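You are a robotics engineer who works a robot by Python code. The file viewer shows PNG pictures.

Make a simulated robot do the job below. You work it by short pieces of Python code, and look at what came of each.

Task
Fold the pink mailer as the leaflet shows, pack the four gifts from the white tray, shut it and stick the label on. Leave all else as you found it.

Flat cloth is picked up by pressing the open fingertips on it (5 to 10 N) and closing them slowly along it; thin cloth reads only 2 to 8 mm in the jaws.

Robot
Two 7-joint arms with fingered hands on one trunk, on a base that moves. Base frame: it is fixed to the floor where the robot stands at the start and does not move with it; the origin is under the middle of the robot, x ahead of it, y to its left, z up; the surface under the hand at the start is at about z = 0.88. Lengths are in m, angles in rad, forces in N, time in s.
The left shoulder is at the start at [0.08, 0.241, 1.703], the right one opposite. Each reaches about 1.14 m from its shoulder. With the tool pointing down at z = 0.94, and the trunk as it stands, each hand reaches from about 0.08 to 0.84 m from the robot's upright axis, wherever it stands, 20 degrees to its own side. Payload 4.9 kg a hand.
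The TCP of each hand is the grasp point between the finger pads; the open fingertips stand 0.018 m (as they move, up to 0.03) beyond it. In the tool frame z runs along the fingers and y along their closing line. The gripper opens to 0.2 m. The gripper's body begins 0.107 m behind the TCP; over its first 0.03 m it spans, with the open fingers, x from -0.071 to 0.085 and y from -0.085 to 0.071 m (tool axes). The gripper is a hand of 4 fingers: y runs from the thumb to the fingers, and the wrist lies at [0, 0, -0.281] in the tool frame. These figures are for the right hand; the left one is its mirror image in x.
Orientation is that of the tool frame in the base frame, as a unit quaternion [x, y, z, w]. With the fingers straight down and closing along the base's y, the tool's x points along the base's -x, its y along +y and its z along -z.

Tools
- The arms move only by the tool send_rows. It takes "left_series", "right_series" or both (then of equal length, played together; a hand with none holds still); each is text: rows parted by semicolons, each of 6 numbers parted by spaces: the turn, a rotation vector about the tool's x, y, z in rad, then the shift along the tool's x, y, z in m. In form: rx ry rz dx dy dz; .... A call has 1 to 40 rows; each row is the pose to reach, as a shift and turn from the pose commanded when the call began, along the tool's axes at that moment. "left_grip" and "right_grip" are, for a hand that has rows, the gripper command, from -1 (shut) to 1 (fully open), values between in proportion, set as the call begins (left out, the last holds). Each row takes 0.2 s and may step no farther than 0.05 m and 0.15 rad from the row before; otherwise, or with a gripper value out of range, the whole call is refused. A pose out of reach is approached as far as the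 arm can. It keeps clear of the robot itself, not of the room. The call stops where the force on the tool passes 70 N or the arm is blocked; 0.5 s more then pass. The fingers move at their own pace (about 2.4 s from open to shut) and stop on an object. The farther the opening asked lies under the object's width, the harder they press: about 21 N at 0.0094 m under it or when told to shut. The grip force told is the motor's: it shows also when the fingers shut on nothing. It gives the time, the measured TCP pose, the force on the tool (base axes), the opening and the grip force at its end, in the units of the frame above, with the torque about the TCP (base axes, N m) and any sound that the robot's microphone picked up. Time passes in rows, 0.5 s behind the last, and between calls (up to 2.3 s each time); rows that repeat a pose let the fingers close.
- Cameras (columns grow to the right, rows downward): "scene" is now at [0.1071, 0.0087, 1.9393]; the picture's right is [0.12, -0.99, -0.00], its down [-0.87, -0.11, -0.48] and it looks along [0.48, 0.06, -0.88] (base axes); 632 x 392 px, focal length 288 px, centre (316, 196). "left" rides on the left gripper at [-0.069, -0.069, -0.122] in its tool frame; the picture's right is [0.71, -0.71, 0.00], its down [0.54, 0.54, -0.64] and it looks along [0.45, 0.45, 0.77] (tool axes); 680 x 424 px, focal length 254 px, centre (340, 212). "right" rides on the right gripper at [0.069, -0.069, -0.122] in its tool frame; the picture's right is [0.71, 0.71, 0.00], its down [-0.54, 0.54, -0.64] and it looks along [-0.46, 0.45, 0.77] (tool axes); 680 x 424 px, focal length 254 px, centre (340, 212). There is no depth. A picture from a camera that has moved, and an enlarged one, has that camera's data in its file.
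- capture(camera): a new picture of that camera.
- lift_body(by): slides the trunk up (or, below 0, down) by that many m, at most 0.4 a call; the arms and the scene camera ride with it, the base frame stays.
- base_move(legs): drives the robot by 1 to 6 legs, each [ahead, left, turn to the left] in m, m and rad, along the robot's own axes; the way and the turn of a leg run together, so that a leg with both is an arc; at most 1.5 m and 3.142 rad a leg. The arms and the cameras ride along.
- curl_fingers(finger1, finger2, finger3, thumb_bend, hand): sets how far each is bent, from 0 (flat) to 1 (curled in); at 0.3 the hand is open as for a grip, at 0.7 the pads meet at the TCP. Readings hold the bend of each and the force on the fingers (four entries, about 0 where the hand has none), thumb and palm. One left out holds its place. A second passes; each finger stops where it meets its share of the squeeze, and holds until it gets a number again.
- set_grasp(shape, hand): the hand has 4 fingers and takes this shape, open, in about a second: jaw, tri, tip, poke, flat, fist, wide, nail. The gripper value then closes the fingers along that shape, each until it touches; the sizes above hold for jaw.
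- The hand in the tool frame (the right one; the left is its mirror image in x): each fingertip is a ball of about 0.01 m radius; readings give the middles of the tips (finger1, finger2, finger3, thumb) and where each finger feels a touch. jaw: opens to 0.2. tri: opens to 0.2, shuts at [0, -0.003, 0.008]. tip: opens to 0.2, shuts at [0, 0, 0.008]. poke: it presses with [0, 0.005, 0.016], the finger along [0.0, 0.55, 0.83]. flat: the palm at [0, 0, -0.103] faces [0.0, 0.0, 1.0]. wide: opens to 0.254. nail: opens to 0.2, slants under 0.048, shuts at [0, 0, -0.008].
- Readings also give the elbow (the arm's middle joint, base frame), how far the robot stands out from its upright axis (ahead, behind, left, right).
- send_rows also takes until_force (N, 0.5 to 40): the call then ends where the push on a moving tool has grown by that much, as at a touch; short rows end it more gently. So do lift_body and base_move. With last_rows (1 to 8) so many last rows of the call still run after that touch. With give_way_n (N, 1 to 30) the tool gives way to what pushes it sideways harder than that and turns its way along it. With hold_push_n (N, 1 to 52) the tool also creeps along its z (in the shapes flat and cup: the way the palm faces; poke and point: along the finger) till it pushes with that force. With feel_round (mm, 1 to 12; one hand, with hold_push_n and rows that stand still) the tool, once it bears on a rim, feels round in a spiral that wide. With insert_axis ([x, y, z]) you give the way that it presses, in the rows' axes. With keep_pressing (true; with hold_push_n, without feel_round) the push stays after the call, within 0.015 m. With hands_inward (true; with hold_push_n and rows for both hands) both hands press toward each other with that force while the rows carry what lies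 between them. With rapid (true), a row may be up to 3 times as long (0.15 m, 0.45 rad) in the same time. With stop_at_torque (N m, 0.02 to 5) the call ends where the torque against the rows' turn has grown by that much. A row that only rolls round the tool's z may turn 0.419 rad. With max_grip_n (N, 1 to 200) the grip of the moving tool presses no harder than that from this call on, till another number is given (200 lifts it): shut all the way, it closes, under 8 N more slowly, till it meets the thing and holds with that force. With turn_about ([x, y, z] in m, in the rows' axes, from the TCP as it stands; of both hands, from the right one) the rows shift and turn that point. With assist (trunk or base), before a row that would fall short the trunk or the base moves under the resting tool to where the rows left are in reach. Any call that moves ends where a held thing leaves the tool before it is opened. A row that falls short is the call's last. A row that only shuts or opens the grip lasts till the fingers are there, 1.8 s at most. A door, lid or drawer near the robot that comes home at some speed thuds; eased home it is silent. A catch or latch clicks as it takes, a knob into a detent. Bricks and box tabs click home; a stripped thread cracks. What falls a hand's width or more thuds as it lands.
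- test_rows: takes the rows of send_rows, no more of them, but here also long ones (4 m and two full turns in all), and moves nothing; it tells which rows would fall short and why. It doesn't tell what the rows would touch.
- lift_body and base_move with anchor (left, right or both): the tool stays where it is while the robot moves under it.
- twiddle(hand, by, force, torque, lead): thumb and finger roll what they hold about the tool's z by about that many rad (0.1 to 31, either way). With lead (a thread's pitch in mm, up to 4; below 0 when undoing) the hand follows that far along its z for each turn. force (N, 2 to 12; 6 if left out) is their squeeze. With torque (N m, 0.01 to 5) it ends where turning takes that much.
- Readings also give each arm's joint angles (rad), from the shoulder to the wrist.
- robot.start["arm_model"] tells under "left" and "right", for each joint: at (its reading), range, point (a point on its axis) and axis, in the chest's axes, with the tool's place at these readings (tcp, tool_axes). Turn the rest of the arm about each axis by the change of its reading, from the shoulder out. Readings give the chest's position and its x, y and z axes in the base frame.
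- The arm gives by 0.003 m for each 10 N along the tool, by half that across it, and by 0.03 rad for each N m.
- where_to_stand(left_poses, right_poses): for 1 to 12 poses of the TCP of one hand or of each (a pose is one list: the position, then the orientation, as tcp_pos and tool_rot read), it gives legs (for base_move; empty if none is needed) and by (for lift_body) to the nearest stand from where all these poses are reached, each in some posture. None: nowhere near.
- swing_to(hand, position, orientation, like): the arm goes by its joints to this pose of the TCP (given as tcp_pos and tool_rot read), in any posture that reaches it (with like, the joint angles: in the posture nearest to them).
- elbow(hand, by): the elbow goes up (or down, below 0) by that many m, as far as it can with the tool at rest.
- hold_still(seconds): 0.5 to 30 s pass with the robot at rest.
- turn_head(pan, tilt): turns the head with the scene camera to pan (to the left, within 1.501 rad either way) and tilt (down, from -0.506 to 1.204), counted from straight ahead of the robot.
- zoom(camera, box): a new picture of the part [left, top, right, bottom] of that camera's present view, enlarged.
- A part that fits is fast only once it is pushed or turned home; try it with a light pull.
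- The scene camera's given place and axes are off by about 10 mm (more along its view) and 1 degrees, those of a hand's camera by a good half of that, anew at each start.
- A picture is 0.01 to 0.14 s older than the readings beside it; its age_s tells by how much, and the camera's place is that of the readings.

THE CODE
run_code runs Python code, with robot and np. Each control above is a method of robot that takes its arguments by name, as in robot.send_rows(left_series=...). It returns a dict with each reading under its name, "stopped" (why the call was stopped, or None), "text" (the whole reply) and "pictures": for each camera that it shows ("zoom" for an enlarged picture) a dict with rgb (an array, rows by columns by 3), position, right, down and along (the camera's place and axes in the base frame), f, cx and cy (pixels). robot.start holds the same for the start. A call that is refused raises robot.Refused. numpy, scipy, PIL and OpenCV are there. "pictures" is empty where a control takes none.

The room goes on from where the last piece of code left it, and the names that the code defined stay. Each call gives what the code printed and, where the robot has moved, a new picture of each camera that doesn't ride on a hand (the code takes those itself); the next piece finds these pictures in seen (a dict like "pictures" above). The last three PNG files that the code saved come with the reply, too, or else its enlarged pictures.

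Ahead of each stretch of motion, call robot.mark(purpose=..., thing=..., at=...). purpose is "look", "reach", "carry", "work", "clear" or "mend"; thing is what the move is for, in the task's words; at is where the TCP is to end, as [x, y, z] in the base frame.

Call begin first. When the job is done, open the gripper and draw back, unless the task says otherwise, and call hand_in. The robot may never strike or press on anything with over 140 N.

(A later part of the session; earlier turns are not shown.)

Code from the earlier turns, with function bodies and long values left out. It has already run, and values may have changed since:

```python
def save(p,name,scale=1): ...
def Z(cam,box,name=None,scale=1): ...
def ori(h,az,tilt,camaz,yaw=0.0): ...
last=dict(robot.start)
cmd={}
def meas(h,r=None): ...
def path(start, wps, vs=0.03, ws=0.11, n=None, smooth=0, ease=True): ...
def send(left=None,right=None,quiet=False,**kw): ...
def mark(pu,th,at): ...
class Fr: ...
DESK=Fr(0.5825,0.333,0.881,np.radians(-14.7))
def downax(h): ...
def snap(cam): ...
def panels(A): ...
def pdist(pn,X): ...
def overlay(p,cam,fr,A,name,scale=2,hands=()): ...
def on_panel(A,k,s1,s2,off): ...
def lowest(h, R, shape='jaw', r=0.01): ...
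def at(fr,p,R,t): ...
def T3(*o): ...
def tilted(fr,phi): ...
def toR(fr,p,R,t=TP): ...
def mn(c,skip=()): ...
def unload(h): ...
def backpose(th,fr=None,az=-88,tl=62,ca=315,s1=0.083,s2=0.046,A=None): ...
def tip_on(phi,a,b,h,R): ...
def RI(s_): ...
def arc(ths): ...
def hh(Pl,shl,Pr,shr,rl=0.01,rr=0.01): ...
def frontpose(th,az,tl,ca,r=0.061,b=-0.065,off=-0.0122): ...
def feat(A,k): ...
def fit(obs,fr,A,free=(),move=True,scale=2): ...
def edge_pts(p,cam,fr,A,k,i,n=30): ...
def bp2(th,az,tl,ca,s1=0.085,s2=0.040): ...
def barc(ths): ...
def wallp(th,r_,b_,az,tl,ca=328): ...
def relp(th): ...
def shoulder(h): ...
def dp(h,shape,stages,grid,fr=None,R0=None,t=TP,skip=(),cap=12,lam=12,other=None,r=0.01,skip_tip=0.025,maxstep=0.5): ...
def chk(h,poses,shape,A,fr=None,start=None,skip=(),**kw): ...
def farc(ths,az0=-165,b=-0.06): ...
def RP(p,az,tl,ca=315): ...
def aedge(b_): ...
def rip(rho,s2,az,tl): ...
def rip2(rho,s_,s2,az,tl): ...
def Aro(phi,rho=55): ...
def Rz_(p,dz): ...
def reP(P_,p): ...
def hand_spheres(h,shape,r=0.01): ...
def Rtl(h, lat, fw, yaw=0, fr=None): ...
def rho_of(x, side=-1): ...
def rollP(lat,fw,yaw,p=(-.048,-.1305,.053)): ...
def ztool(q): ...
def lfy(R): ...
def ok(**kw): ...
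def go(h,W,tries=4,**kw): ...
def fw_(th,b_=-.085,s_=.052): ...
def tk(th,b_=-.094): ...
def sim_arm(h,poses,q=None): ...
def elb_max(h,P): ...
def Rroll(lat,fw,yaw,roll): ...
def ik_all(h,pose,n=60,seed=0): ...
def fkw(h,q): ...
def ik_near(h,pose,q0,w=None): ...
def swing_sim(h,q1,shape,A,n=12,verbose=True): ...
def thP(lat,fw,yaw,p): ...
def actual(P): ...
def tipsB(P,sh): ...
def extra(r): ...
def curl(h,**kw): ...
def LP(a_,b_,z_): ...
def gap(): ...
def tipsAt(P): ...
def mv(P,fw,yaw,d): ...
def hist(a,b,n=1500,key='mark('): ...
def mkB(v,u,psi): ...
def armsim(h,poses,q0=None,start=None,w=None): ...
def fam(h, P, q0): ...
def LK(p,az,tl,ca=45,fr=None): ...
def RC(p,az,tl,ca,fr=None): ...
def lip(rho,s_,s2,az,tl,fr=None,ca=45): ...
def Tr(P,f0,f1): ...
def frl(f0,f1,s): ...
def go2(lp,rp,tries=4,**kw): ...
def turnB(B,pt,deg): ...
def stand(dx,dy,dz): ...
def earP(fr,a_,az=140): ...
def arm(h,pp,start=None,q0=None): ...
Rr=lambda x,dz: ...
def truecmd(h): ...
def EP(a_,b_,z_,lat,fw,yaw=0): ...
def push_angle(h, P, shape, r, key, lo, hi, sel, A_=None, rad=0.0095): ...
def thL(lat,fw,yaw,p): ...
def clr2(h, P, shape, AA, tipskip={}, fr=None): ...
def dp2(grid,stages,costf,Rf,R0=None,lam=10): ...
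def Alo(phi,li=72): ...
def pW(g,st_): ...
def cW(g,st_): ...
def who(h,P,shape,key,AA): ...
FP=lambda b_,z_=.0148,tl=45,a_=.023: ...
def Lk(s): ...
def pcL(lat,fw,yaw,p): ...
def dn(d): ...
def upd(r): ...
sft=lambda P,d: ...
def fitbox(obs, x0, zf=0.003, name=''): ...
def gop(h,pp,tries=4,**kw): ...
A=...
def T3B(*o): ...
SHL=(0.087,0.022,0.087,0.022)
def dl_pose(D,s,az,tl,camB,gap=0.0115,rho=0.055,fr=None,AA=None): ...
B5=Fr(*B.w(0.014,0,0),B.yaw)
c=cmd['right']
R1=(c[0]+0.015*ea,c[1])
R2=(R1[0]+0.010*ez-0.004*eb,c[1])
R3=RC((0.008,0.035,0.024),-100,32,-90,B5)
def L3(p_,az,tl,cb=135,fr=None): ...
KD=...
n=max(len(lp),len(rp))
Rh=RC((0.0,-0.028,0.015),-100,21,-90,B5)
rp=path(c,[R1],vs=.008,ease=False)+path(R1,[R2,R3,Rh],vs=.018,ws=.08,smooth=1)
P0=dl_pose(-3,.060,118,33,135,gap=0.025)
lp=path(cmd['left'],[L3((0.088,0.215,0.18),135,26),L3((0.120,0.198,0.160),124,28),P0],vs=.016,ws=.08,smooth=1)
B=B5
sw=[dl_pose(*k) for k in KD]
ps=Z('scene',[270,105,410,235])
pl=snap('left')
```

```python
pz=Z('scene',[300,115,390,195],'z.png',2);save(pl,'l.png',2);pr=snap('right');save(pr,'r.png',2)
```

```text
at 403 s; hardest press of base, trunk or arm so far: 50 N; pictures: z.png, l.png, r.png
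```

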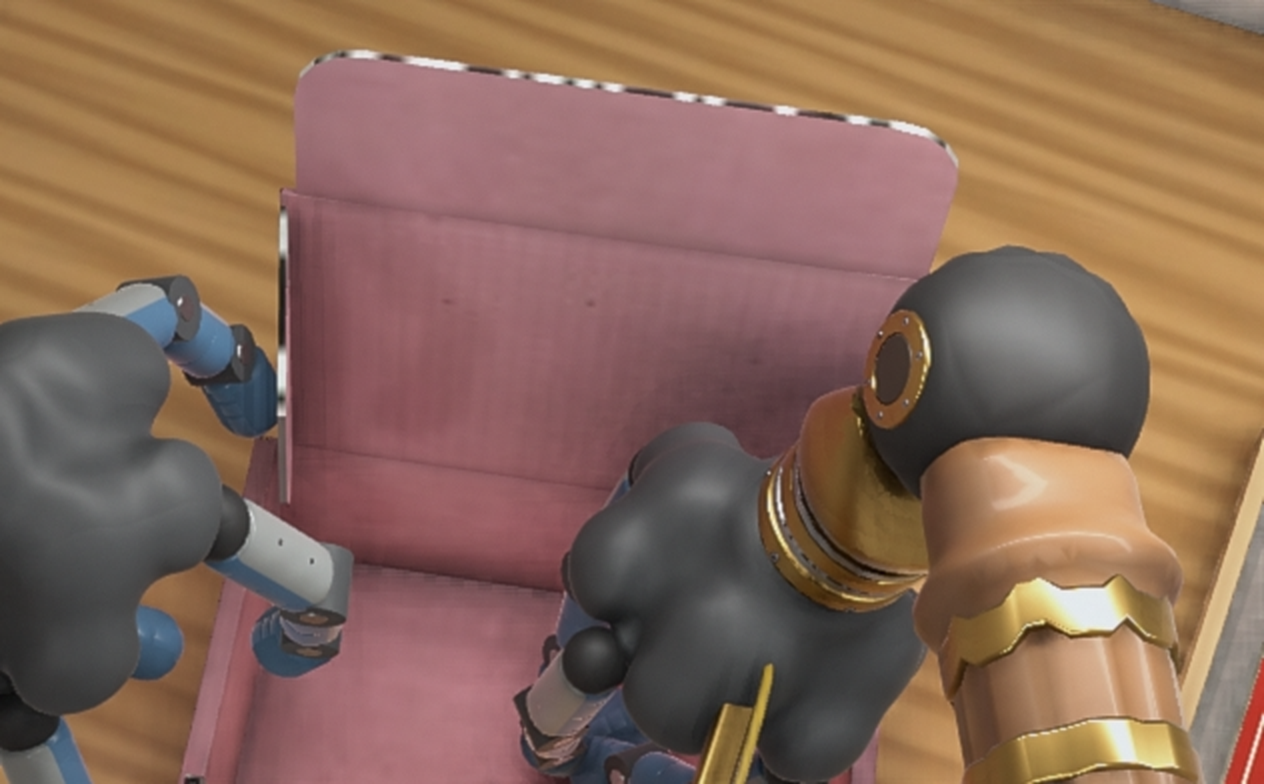

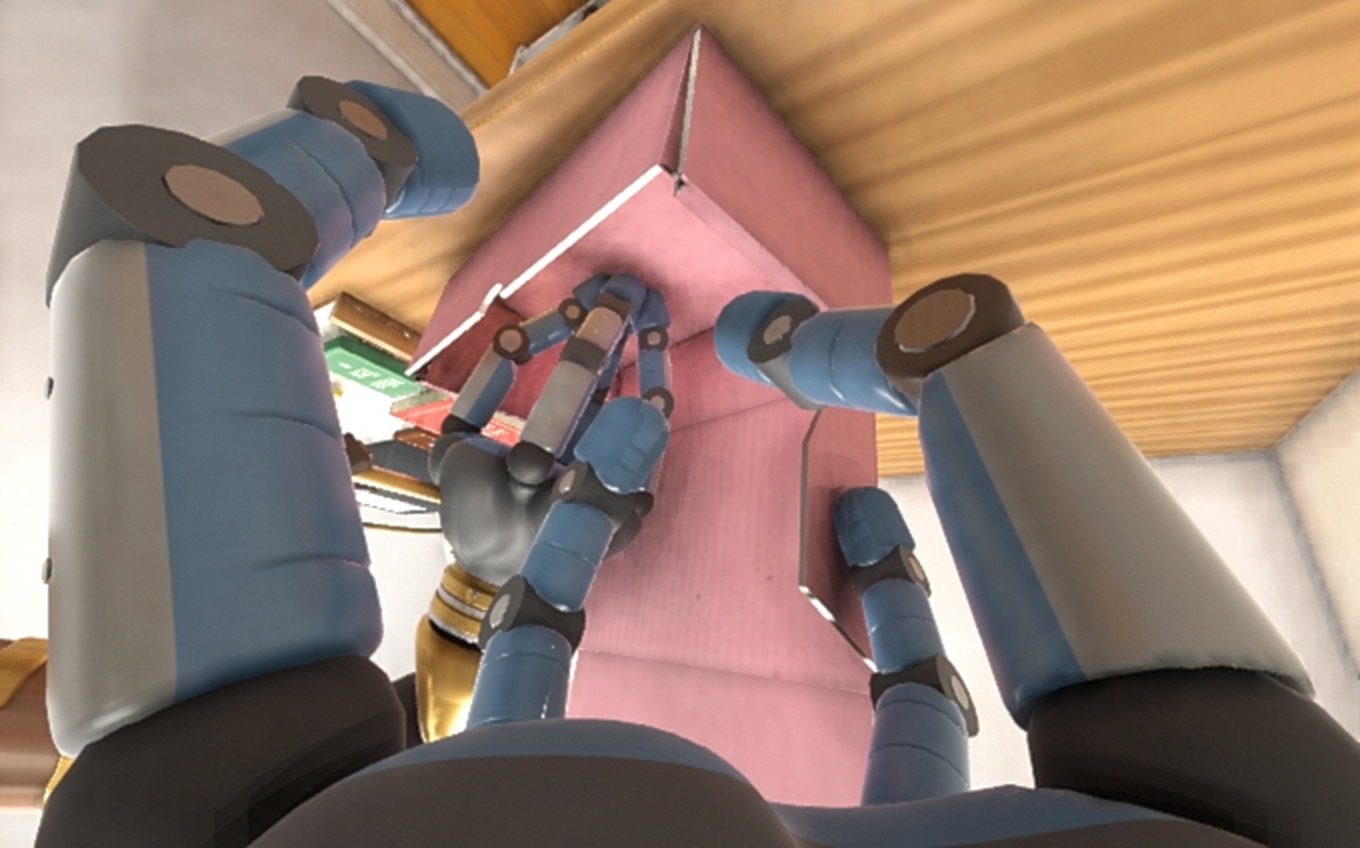

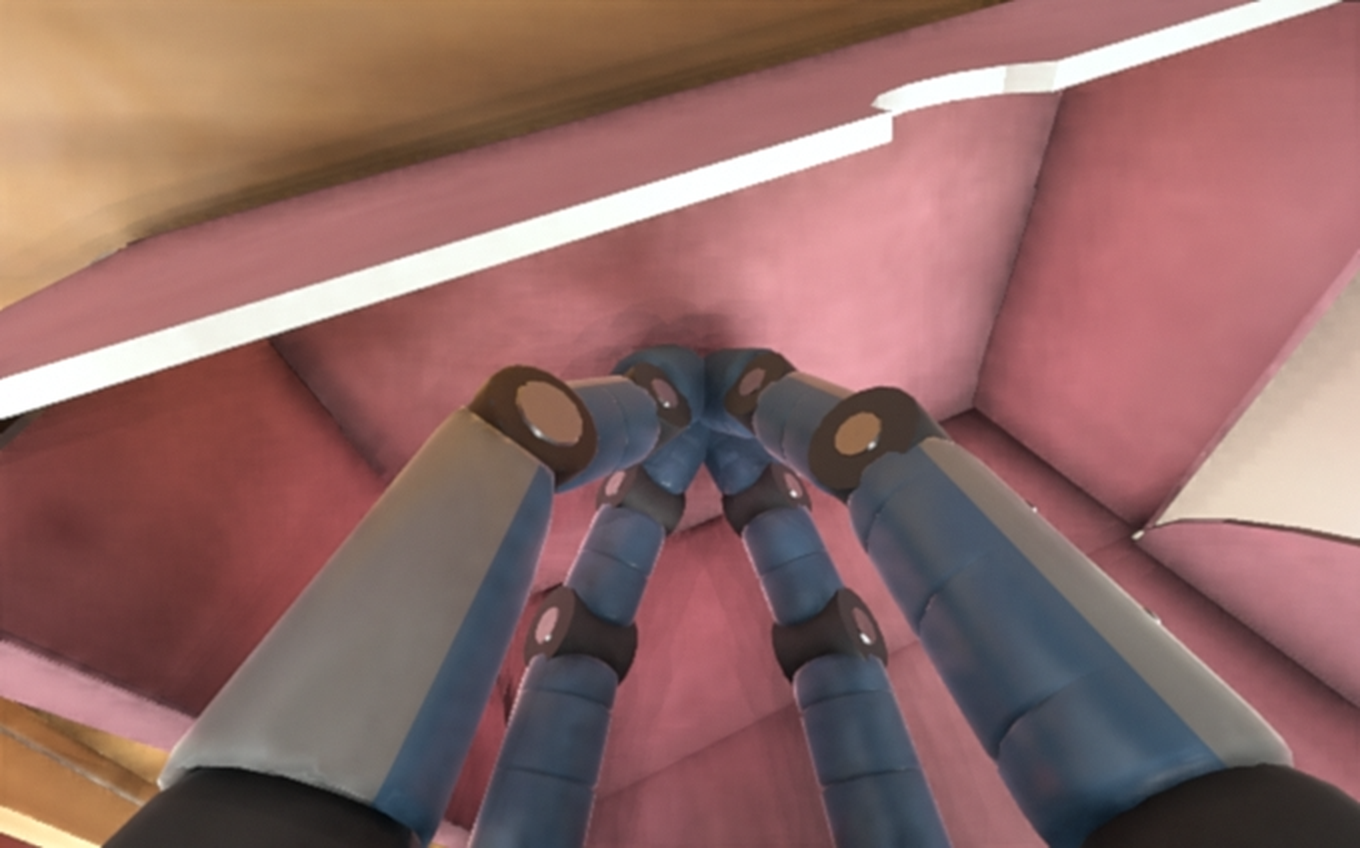

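```python
_,A1=fit([(pz,'scene',{('lid',2):(282,190),('DL',5):(282,414),('DL',4):(285,500)}),(pl,'left',{('DL',5):(803,589)})],B,dict(A,DL=92),free=('lid','DL'),move=False)
def dl2(D,phi,s,az,tl,rho=0.052,gap=0.0115):return dl_pose(D,s,az,tl,135,gap=gap,rho=rho,fr=B,AA=dict(A,lid=1.5-phi)),dict(A,lid=1.5-phi,DL=D)
K2=[(108,4,.076,128,27),(122,10,.076,132,26),(138,15,.076,136,25)]
for k in K2:
    P,AA=dl2(*k);print(k[0],B.l(P[0]).round(3),clr2('left',P,SHL,AA,fr=B),hh(P,SHL,meas('right'),'jaw'))
r=gop('left',path(cmd['left'],[dl2(*k)[0] for k in K2],vs=.011,ws=.08,smooth=1))
pz=Z('scene',[300,110,390,190]);overlay(pz,'scene',B,AA,'o2.png');pl=snap('left');overlay(pl,'left',B,AA,'o.png')
```

```text
fit [ 0.1144 -0.3902  0.0015] yaw 13.1 {'lid': 3.2, 'DL': 96.6} rms 5.19
108 [-0.055  0.104  0.14 ] {'DL': -1} 74
122 [-0.043  0.091  0.143] {'DL': -1} 61
138 [-0.029  0.078  0.143] {'DL': -1} 46
t 405.7 stopped: None
  | left joints allow a turn about the tool's z of: [1.571, -4.363]
  | hardest press of base, trunk or arm so far: 50 N
  | stops so far: 3
  left tcp [0.5664, 0.0038, 1.028] F [-0.7, 1.2, -0.3] M [0.02, -0.06, 0.08] w 0.0751 ff [0.1, 0.0, 1.2, 0.0, 0.1, 0.0] q [-0.506, 0.058, 0.335, 1.916, 0.237, -1.611, -1.382] elb [0.0925, 0.1535, 1.1614] dcmd [-1.1 -1.5  2. ]
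  right tcp [0.5963, -0.0967, 0.9054] F [-5.9, -1.0, 23.0] M [-0.03, 0.16, -0.03] w 0.0 ff [0.0, 0.1, 0.0, 0.0, 0.1, 0.0] q [-0.23, 0.227, 0.038, 1.421, 0.333, -1.504, -0.386] elb [0.1689, -0.2762, 1.1768] dcmd [ 1.3 -0.6  9.3]
at 406 s; hardest press of base, trunk or arm so far: 50 N; pictures: scene, o2.png, o.png
```

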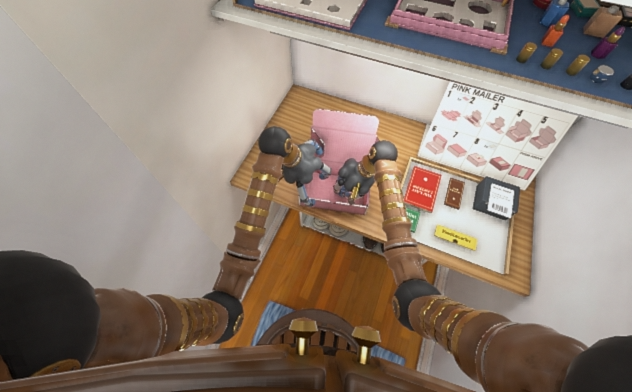

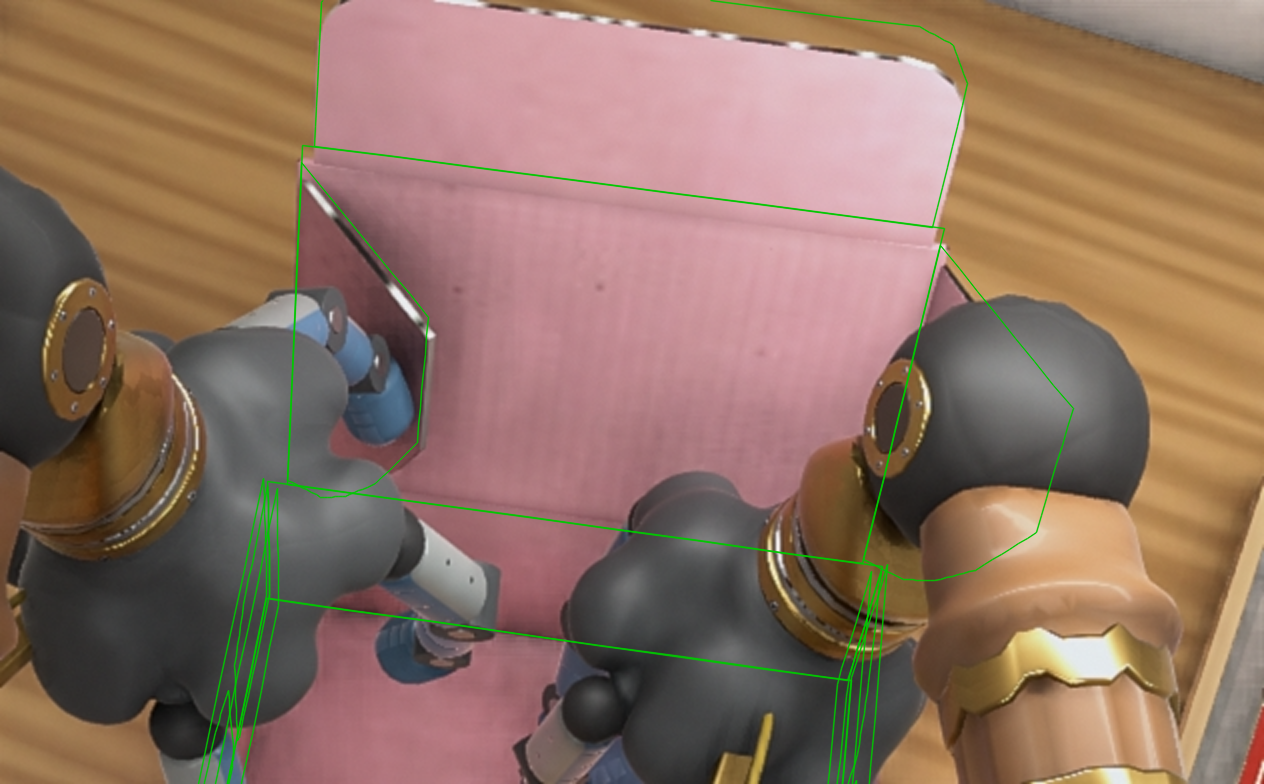

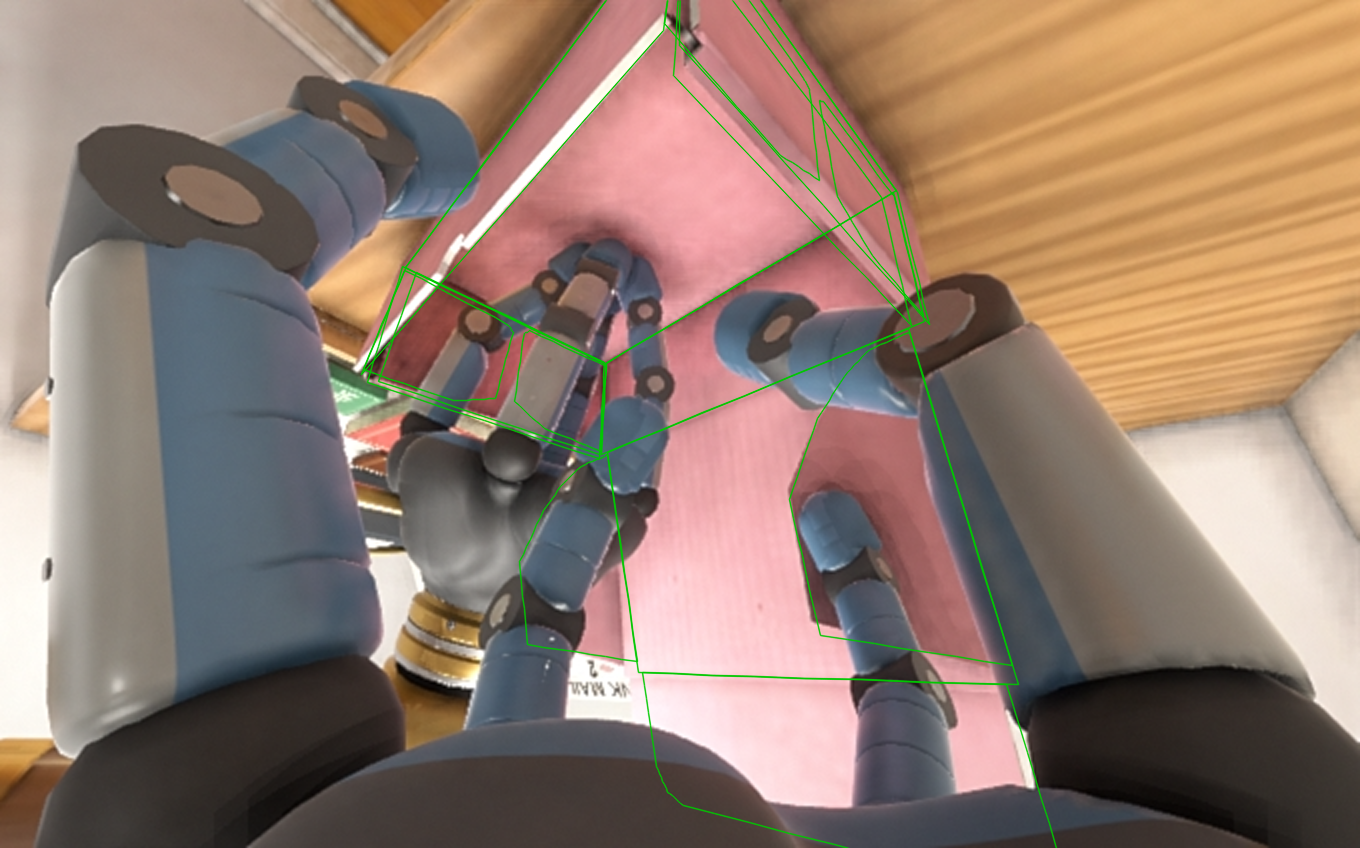

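```python
K3=[(155,16,.076,138,25),(170,19,.076,140,24),(180,23,.076,141,24)]
for k in K3:
    P,AA=dl2(*k);print(k[0],B.l(P[0]).round(3),clr2('left',P,SHL,AA,fr=B),hh(P,SHL,meas('right'),'jaw'))
r=gop('left',path(cmd['left'],[dl2(*k)[0] for k in K3],vs=.009,ws=.08,smooth=1))
pz=Z('scene',[300,105,390,185]);overlay(pz,'scene',B,AA,'o2.png');pl=snap('left');save(pl,'l.png',2)
```

```text
155 [-0.017  0.067  0.14 ] {'F': 19, 'lid': 20, 'DL': -1} 32
170 [-0.001  0.06   0.137] {'F': 12, 'lid': 8, 'DL': -1} 19
180 [0.013 0.057 0.132] {'F': 12, 'lid': -1, 'DL': -1} 13
t 407.6 stopped: None
  | left joints allow a turn about the tool's z of: [1.571, -6.109]
  | hardest press of base, trunk or arm so far: 50 N
  | stops so far: 3
  left tcp [0.6072, -0.0181, 1.0156] F [-4.7, -0.3, 0.1] M [-0.01, -0.06, -0.06] w 0.0751 ff [0.0, 0.1, 4.0, 0.0, 0.0, 0.1] q [-0.513, 0.148, 0.307, 1.789, 0.157, -1.564, -1.381] elb [0.1295, 0.1346, 1.1682] dcmd [-1.2 -1.2  0.8]
  right tcp [0.5964, -0.0967, 0.9053] F [-4.4, -0.8, 23.3] M [-0.05, 0.1, 0.0] w 0.0 ff [0.1, 0.0, 0.1, 0.0, 0.0, 0.1] q [-0.23, 0.227, 0.038, 1.419, 0.335, -1.503, -0.386] elb [0.1689, -0.2762, 1.1768] dcmd [ 1.4 -0.6  9.2]
at 408 s; hardest press of base, trunk or arm so far: 50 N; pictures: scene, o2.png, l.png
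```

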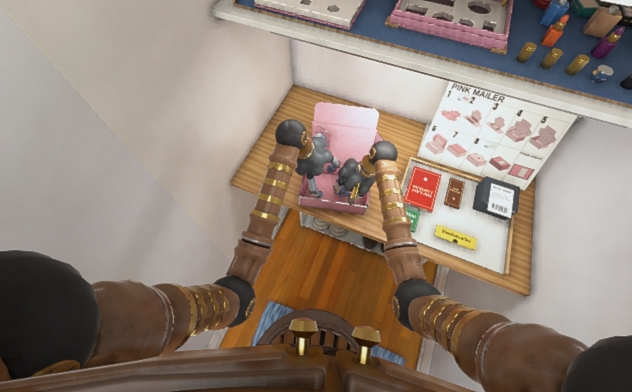

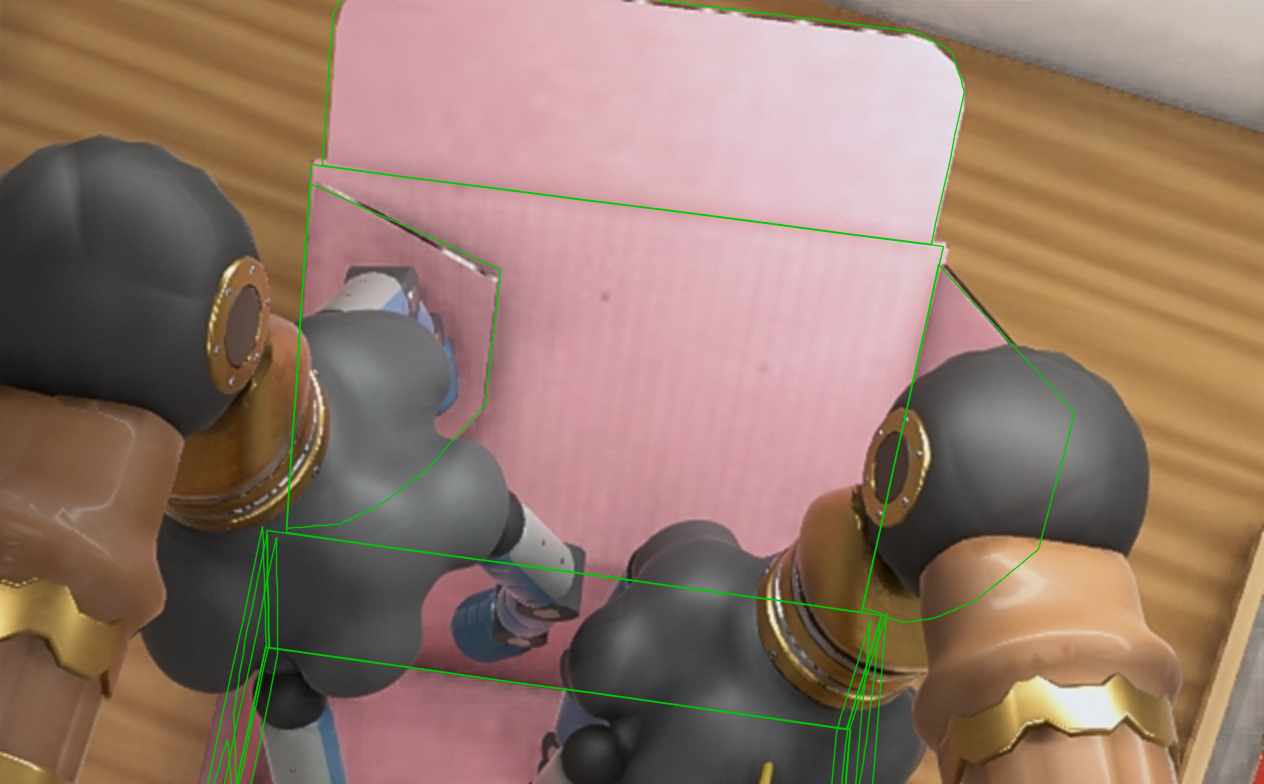

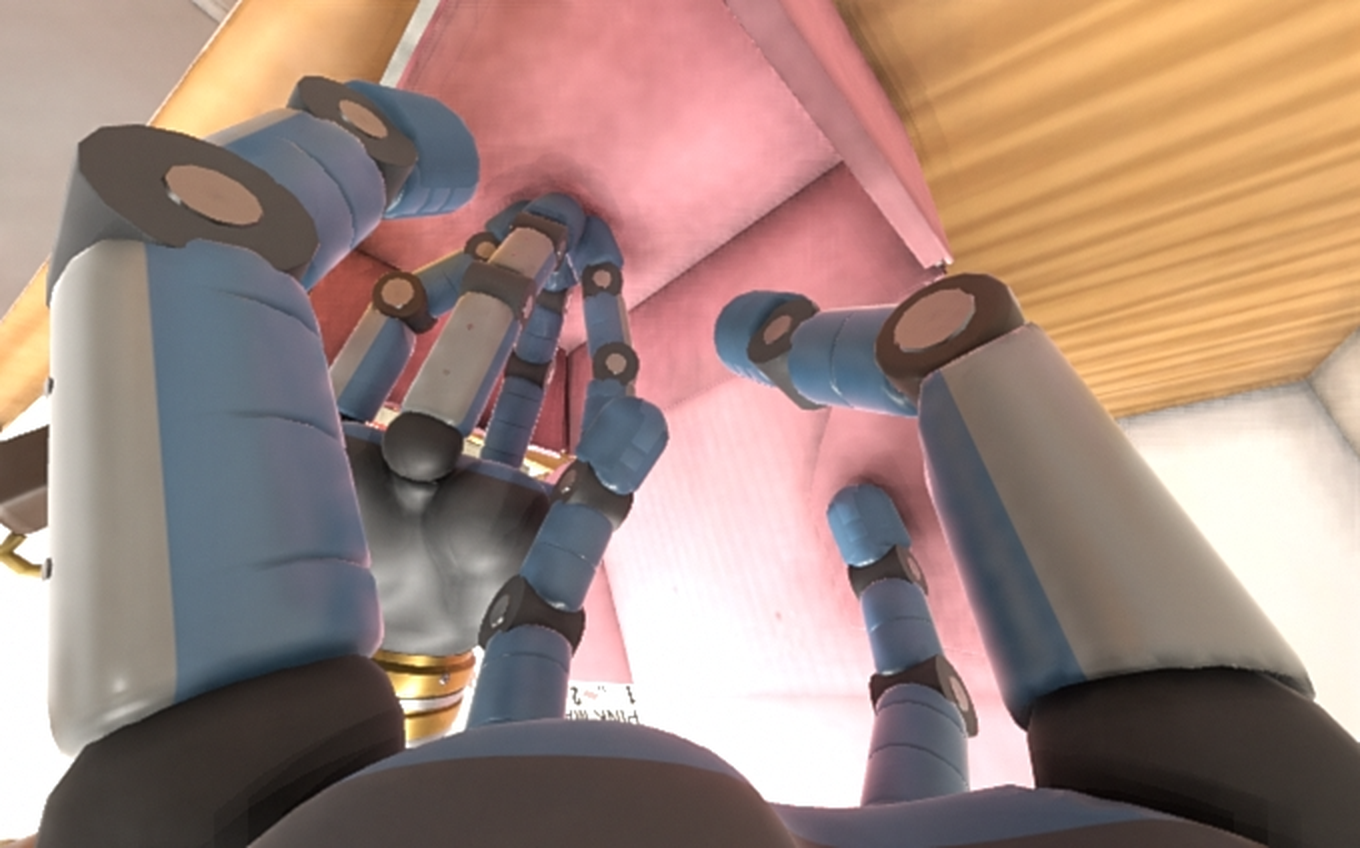

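```python
K4=[(160,17,.078,138,25),(135,12,.080,135,25),(110,9,.082,130,27),(88,7,.084,127,28)]
PK=L3((0.035,0.19,0.175),128,27,fr=B)
pp=path(cmd['left'],[dl2(*k)[0] for k in K4]+[PK],vs=.016,ws=.08,smooth=1)
arm('left',pp);print([clr2('left',P,SHL,dict(A,DL=100),fr=B) for P in pp[-5:]])
mark('clear','left dust flap',PK[0])
r=gop('left',pp)
pz=Z('scene',[300,105,390,185],'z.png',2);pl=snap('left');save(pl,'l.png',2)
```

```text
left err 0.0000 j6 -1.74 -1.59 j7 -1.6 -1.38 j5 0.21 0.39 j4min 1.87 elb x> 0.13 |y|> 0.21 u [0.28 0.3 ] wrist x> 0.52 wrist u [0.14 0.27]
[{'DL': 24}, {}, {}, {}, {}]
t 410.8 stopped: None
  | left joints allow a turn about the tool's z of: [1.396, -4.538]
  | hardest press of base, trunk or arm so far: 50 N
  | stops so far: 3
  left tcp [0.5482, 0.116, 1.0421] F [-0.2, 0.8, -0.3] M [0.0, 0.0, 0.01] w 0.0751 ff [0.1, 0.0, 0.0, 0.0, 0.0, 0.0] q [-0.339, 0.03, 0.443, 1.979, 0.394, -1.742, -1.587] elb [0.0827, 0.1734, 1.1566] dcmd [-0.7 -0.8  1.5]
  right tcp [0.5973, -0.096, 0.9051] F [-1.9, -0.8, 24.0] M [-0.03, 0.09, -0.01] w 0.0 ff [0.0, 0.1, 0.0, 0.0, 0.1, 0.0] q [-0.23, 0.225, 0.038, 1.422, 0.333, -1.497, -0.387] elb [0.1658, -0.2754, 1.1776] dcmd [2.3 0.1 9. ]
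at 411 s; hardest press of base, trunk or arm so far: 50 N; pictures: scene, z.png, l.png
```

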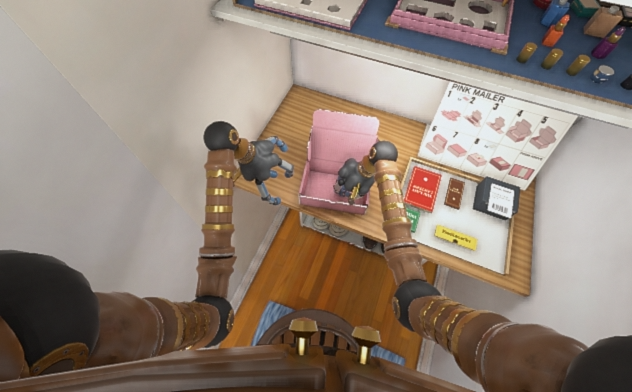

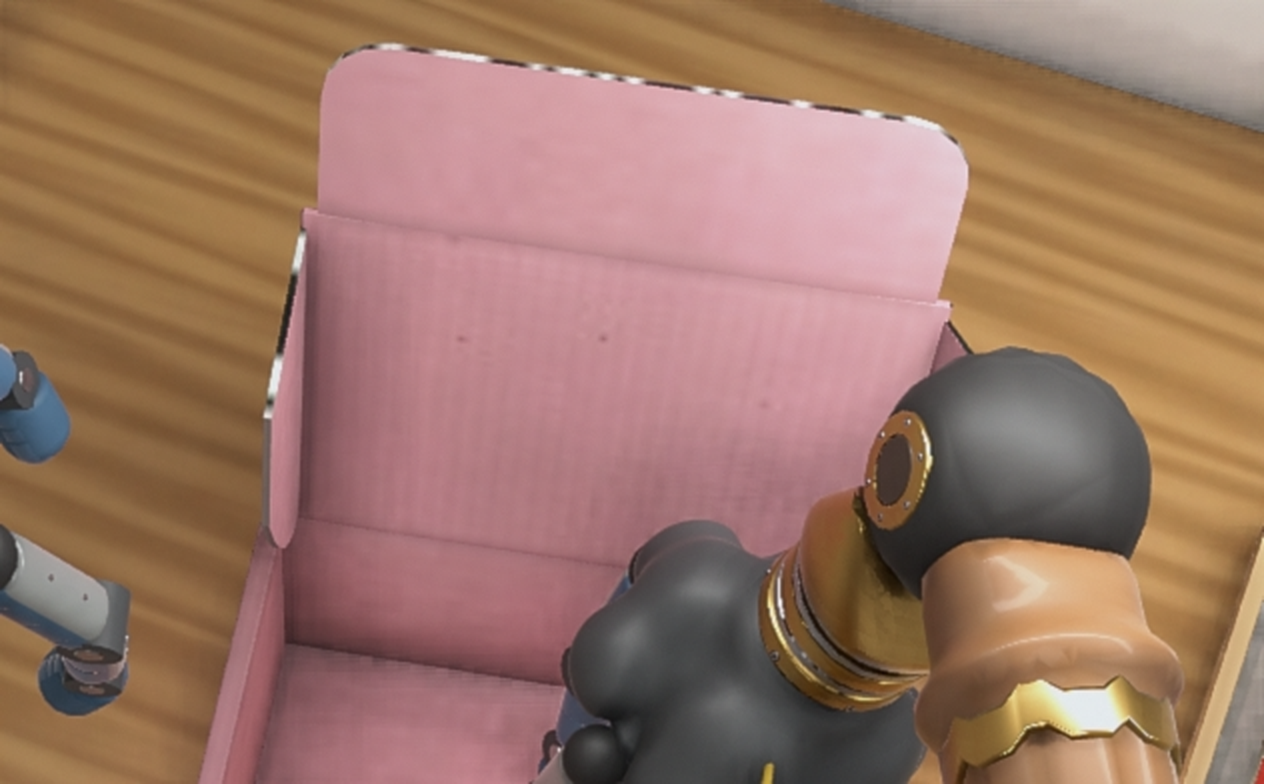

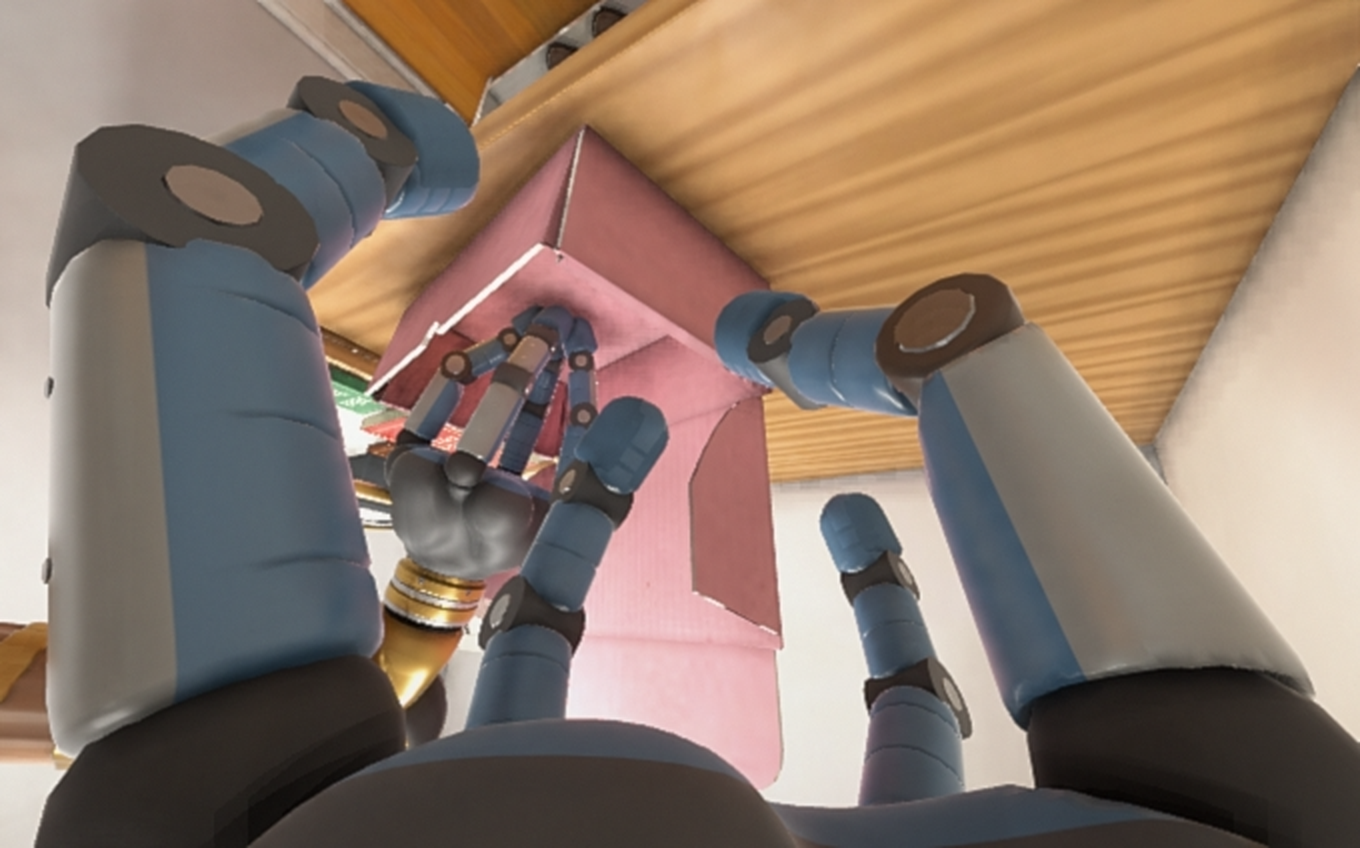

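```python
for nm,a_,b_ in [('lid tl',(304,210),(782,648)),('DL top hinge',(303,231),(779,633)),('DL5',(268,417),(695,592)),('DL4',(266,520),(691,484))]:
    print(nm,T3B((pz,'scene',*a_),(pl,'left',*b_)))
B_,A1=fit([(pz,'scene',{('lid',2):(304,210),('lid',1):(951,303),('DL',5):(268,417),('DL',4):(266,520)}),(pl,'left',{('lid',2):(782,648),('DL',5):(695,592),('DL',4):(691,484),('F',2):(541,244),('F',1):(368,392),('base',3):(586,127)})],B,dict(A,DL=88),free=('lid','DL','F'))
def dlang(X1,X2):return np.degrees(np.arctan2(X1[0]-X2[0],X2[1]-X1[1]))
```

```text
lid tl (array([0.1078, 0.1078, 0.2252]), array([0.0004, 0.0004]))
DL top hinge (array([0.1051, 0.1077, 0.2176]), array([0.0003, 0.0003]))
DL5 (array([0.0358, 0.1081, 0.2035]), array([0.0001, 0.0001]))
DL4 (array([0.0296, 0.1082, 0.152 ]), array([0.001, 0.001]))
fit [ 0.119  -0.389   0.0015] yaw 11.9 {'lid': -7.1, 'DL': 91.0, 'F': 82.1} rms 1.38
at 411 s; hardest press of base, trunk or arm so far: 50 N; pictures: none, as the robot has not moved
```

```python
B=Fr(*B.w(0.002,0,0),(B.yaw+B_.yaw)/2);A.update(DL=91,lid=-8.5,F=85)
print(DESK.l(B.o),np.degrees(B.yaw-DESK.yaw))
def VD(v,u,z,cam,az=0,tl=0):
    # right hand, fingers down; TCP given in the desk frame
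    return DESK.w(v,-u,z),ori('right',az,tl,cam,DESK.yaw)
def VB(a,b,h,cam,az=0,tl=0,fr=None):
    fr=fr or B;return fr.w(a,b,h),ori('right',az,tl,cam,fr.yaw)
cmd['right']=truecmd('right');c=cmd['right']
U1=(c[0]+np.array([0,0,0.03]),c[1])
U2=VB(-0.025,-0.05,0.10,165,-110,14)
U3=VB(-0.05,-0.12,0.135,155,-130,8)
U4=VD(0.10,0.61,0.145,155,-150,4)
rp=path(c,[U1,U2,U3,U4],vs=.028,ws=.1,smooth=2)
for P in rp:print(B.l(P[0]).round(3),clr2('right',P,'jaw',A))
arm('right',rp+[VD(0.251,0.697,0.10,135),VD(0.251,0.697,0.02,135)])
```

```text
[ 0.11632362 -0.38978484  0.0015    ] 12.461246418485926
[-0.002 -0.024  0.029] {'base': 7, 'F': 22, 'BR': 16, 'RO': 15, 'RI': 9, 'desk': 9}
[-0.006 -0.029  0.05 ] {'F': 19, 'BR': 21, 'RO': 20, 'RI': 14}
[-0.014 -0.039  0.073] {'RI': 22}
[-0.023 -0.053  0.093] {}
[-0.032 -0.072  0.109] {}
[-0.041 -0.094  0.121] {'RO': 24, 'RI': 21}
[-0.048 -0.119  0.131] {}
[-0.053 -0.145  0.136] {}
[-0.057 -0.171  0.14 ] {}
[-0.061 -0.194  0.142] {}
[-0.063 -0.212  0.144] {}
right err 0.0000 j6 -1.95 -1.57 j7 -0.34 0.04 j5 -0.09 0.3 j4min 1.2 elb x> 0.17 |y|> 0.21 u [0.7  0.73] wrist x> 0.55 wrist u [0.51 0.7 ]
at 411 s; hardest press of base, trunk or arm so far: 50 N; pictures: scene
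```

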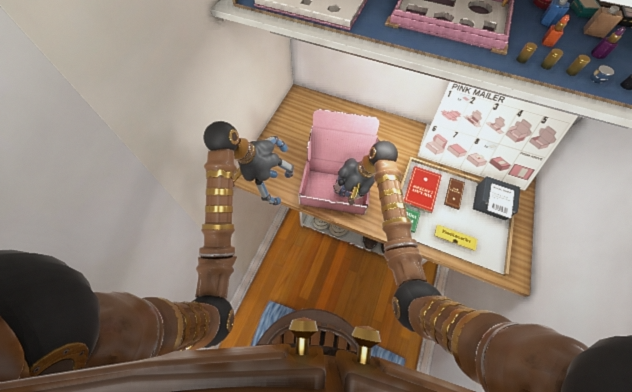

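```python
print(robot.start['arm_model']['right']['range'])
U2=VB(-0.022,-0.05,0.10,165,-125,16)
U3=VB(-0.042,-0.12,0.128,155,-150,15)
U4=VD(0.11,0.62,0.125,150,-170,13)
rp=path(c,[U1,U2,U3,U4],vs=.028,ws=.1,smooth=2)
print([clr2('right',P,'jaw',A) for P in rp]);arm('right',rp)
mark('reach','red book',VD(0.251,0.697,0.02,135)[0])
r=gop('right',rp)
r=curl('right',finger1=1,finger3=1,finger2=0.3,thumb_bend=0.3);print(last['right_fingertips'])
pr=snap('right');save(pr,'r.png',2)
```

```text
[[-1.8675, 1.8675], [-1.15192, 2.16421], [-2.56563, 2.56563], [0.03491, 2.56563], [-2.86234, 2.86234], [-2.00713, 2.00713], [-3.00197, 3.00197]]
[{'base': 6, 'F': 22, 'BR': 16, 'RO': 14, 'RI': 9, 'desk': 8}, {'F': 20, 'BR': 21, 'RO': 19, 'RI': 14}, {'F': 23, 'RO': 24, 'RI': 21}, {}, {}, {'RO': 22, 'RI': 18}, {'FR': 23, 'RO': 19, 'RI': 19}, {}, {}, {}, {}, {}]
right err 0.0000 j6 -1.75 -1.55 j7 -0.33 0.03 j5 -0.03 0.3 j4min 1.52 elb x> 0.12 |y|> 0.21 u [0.7  0.75] wrist x> 0.52 wrist u [0.51 0.63]
t 413.8 stopped: None
  | right joints allow a turn about the tool's z of: [2.967, -2.967]
  | hardest press of base, trunk or arm so far: 50 N
  | stops so far: 3
  left tcp [0.5485, 0.1163, 1.0414] F [0.2, 0.0, 0.3] M [0.0, -0.02, -0.02] w 0.0751 ff [0.0, 0.0, 0.0, 0.0, 0.0, 0.0] q [-0.34, 0.026, 0.443, 1.983, 0.396, -1.74, -1.585] elb [0.0837, 0.1772, 1.16] dcmd [-0.4 -0.5  0.8]
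  right tcp [0.5311, -0.2932, 1.0052] F [0.3, 0.7, -0.3] M [0.01, -0.02, -0.01] w 0.0 ff [0.0, 0.0, 0.1, 0.0, 0.0, 0.1] q [-0.147, -0.002, 0.103, 1.977, -0.033, -1.756, 0.033] elb [0.0706, -0.3067, 1.1564] dcmd [-0.5  1.4 -0.8]
415.0 None [0.71, 0.56, 0.7, 0.59] [0.0, 0.0, 0.0, 0.0, 0.0, 0.1] [-0.2, 0.6, 0.0] [[-0.0151, -0.2197, 0.113], [-0.1155, -0.2254, 0.0901]] []
[[0.0071, -0.0009, 0.0079], [0.0004, 0.0381, 0.0184], [-0.0086, 0.0013, 0.0087], [-0.0003, -0.065, 0.0189]]
at 415 s; hardest press of base, trunk or arm so far: 50 N; pictures: scene, r.png
```

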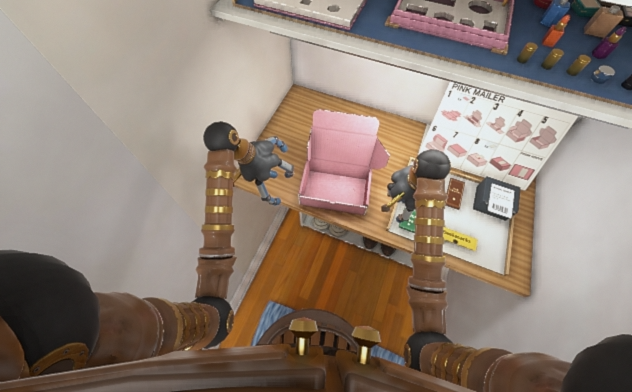

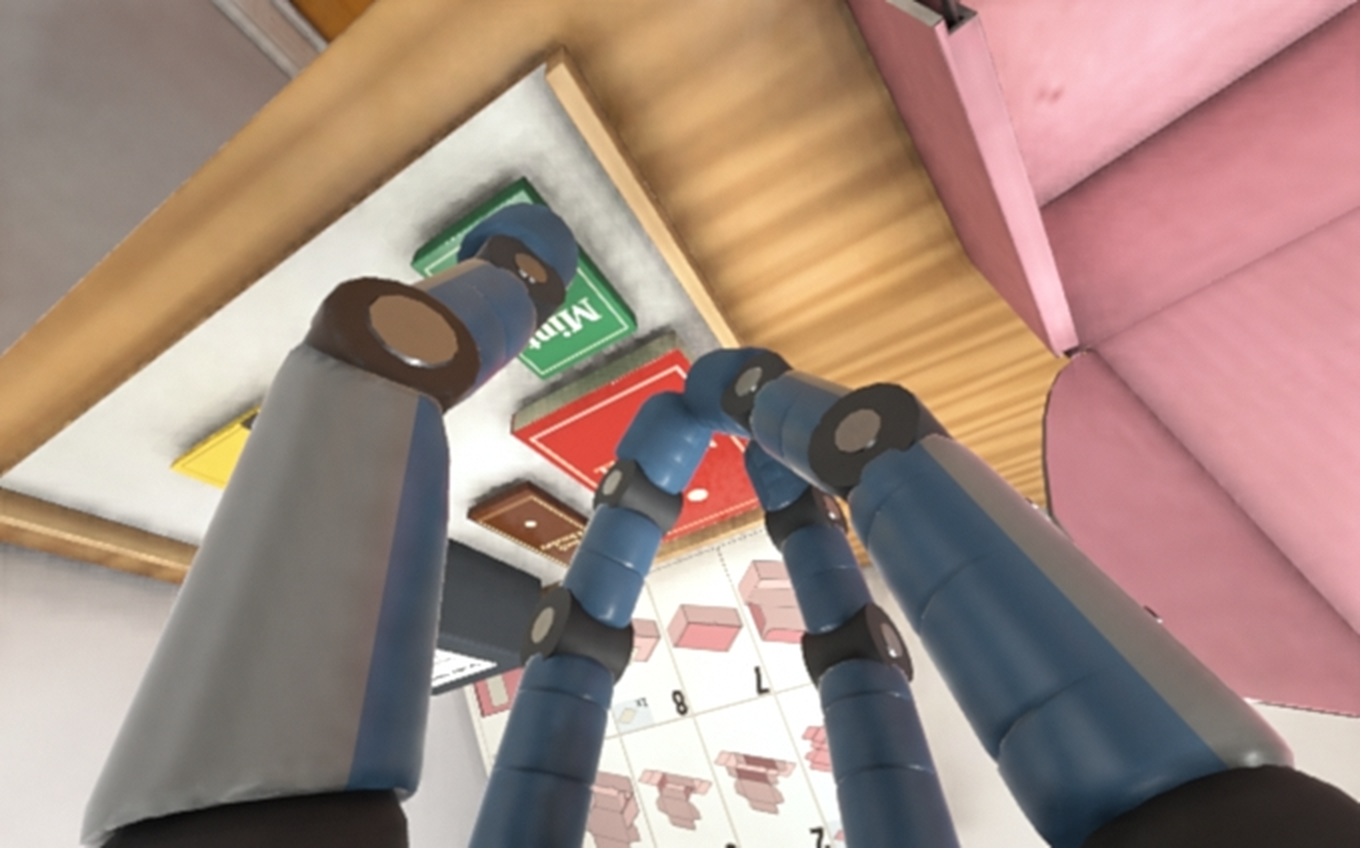

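```python
r=robot.capture(camera='right');print([k for k in r if k!='pictures']);print(r['text'][:300]);pr=r['pictures']['right'];save(pr,'r.png',2)
print(robot.test_rows(right_series='0 0 0 0 0 0')['text'])
z1=Z('right',[190,70,370,230],'z1.png',2);z2=Z('right',[200,190,380,340],'z2.png',2)
```

```text
['stopped', 'text', 'taken']
taken
every row is in reach
right fingertips at the last pose, as now bent (base frame): [[0.534, -0.287, 0.999], [0.573, -0.294, 0.998], [0.534, -0.303, 0.998], [0.473, -0.295, 0.974]]
at 415 s; hardest press of base, trunk or arm so far: 50 N; pictures: scene, r.png, z1.png, z2.png
```

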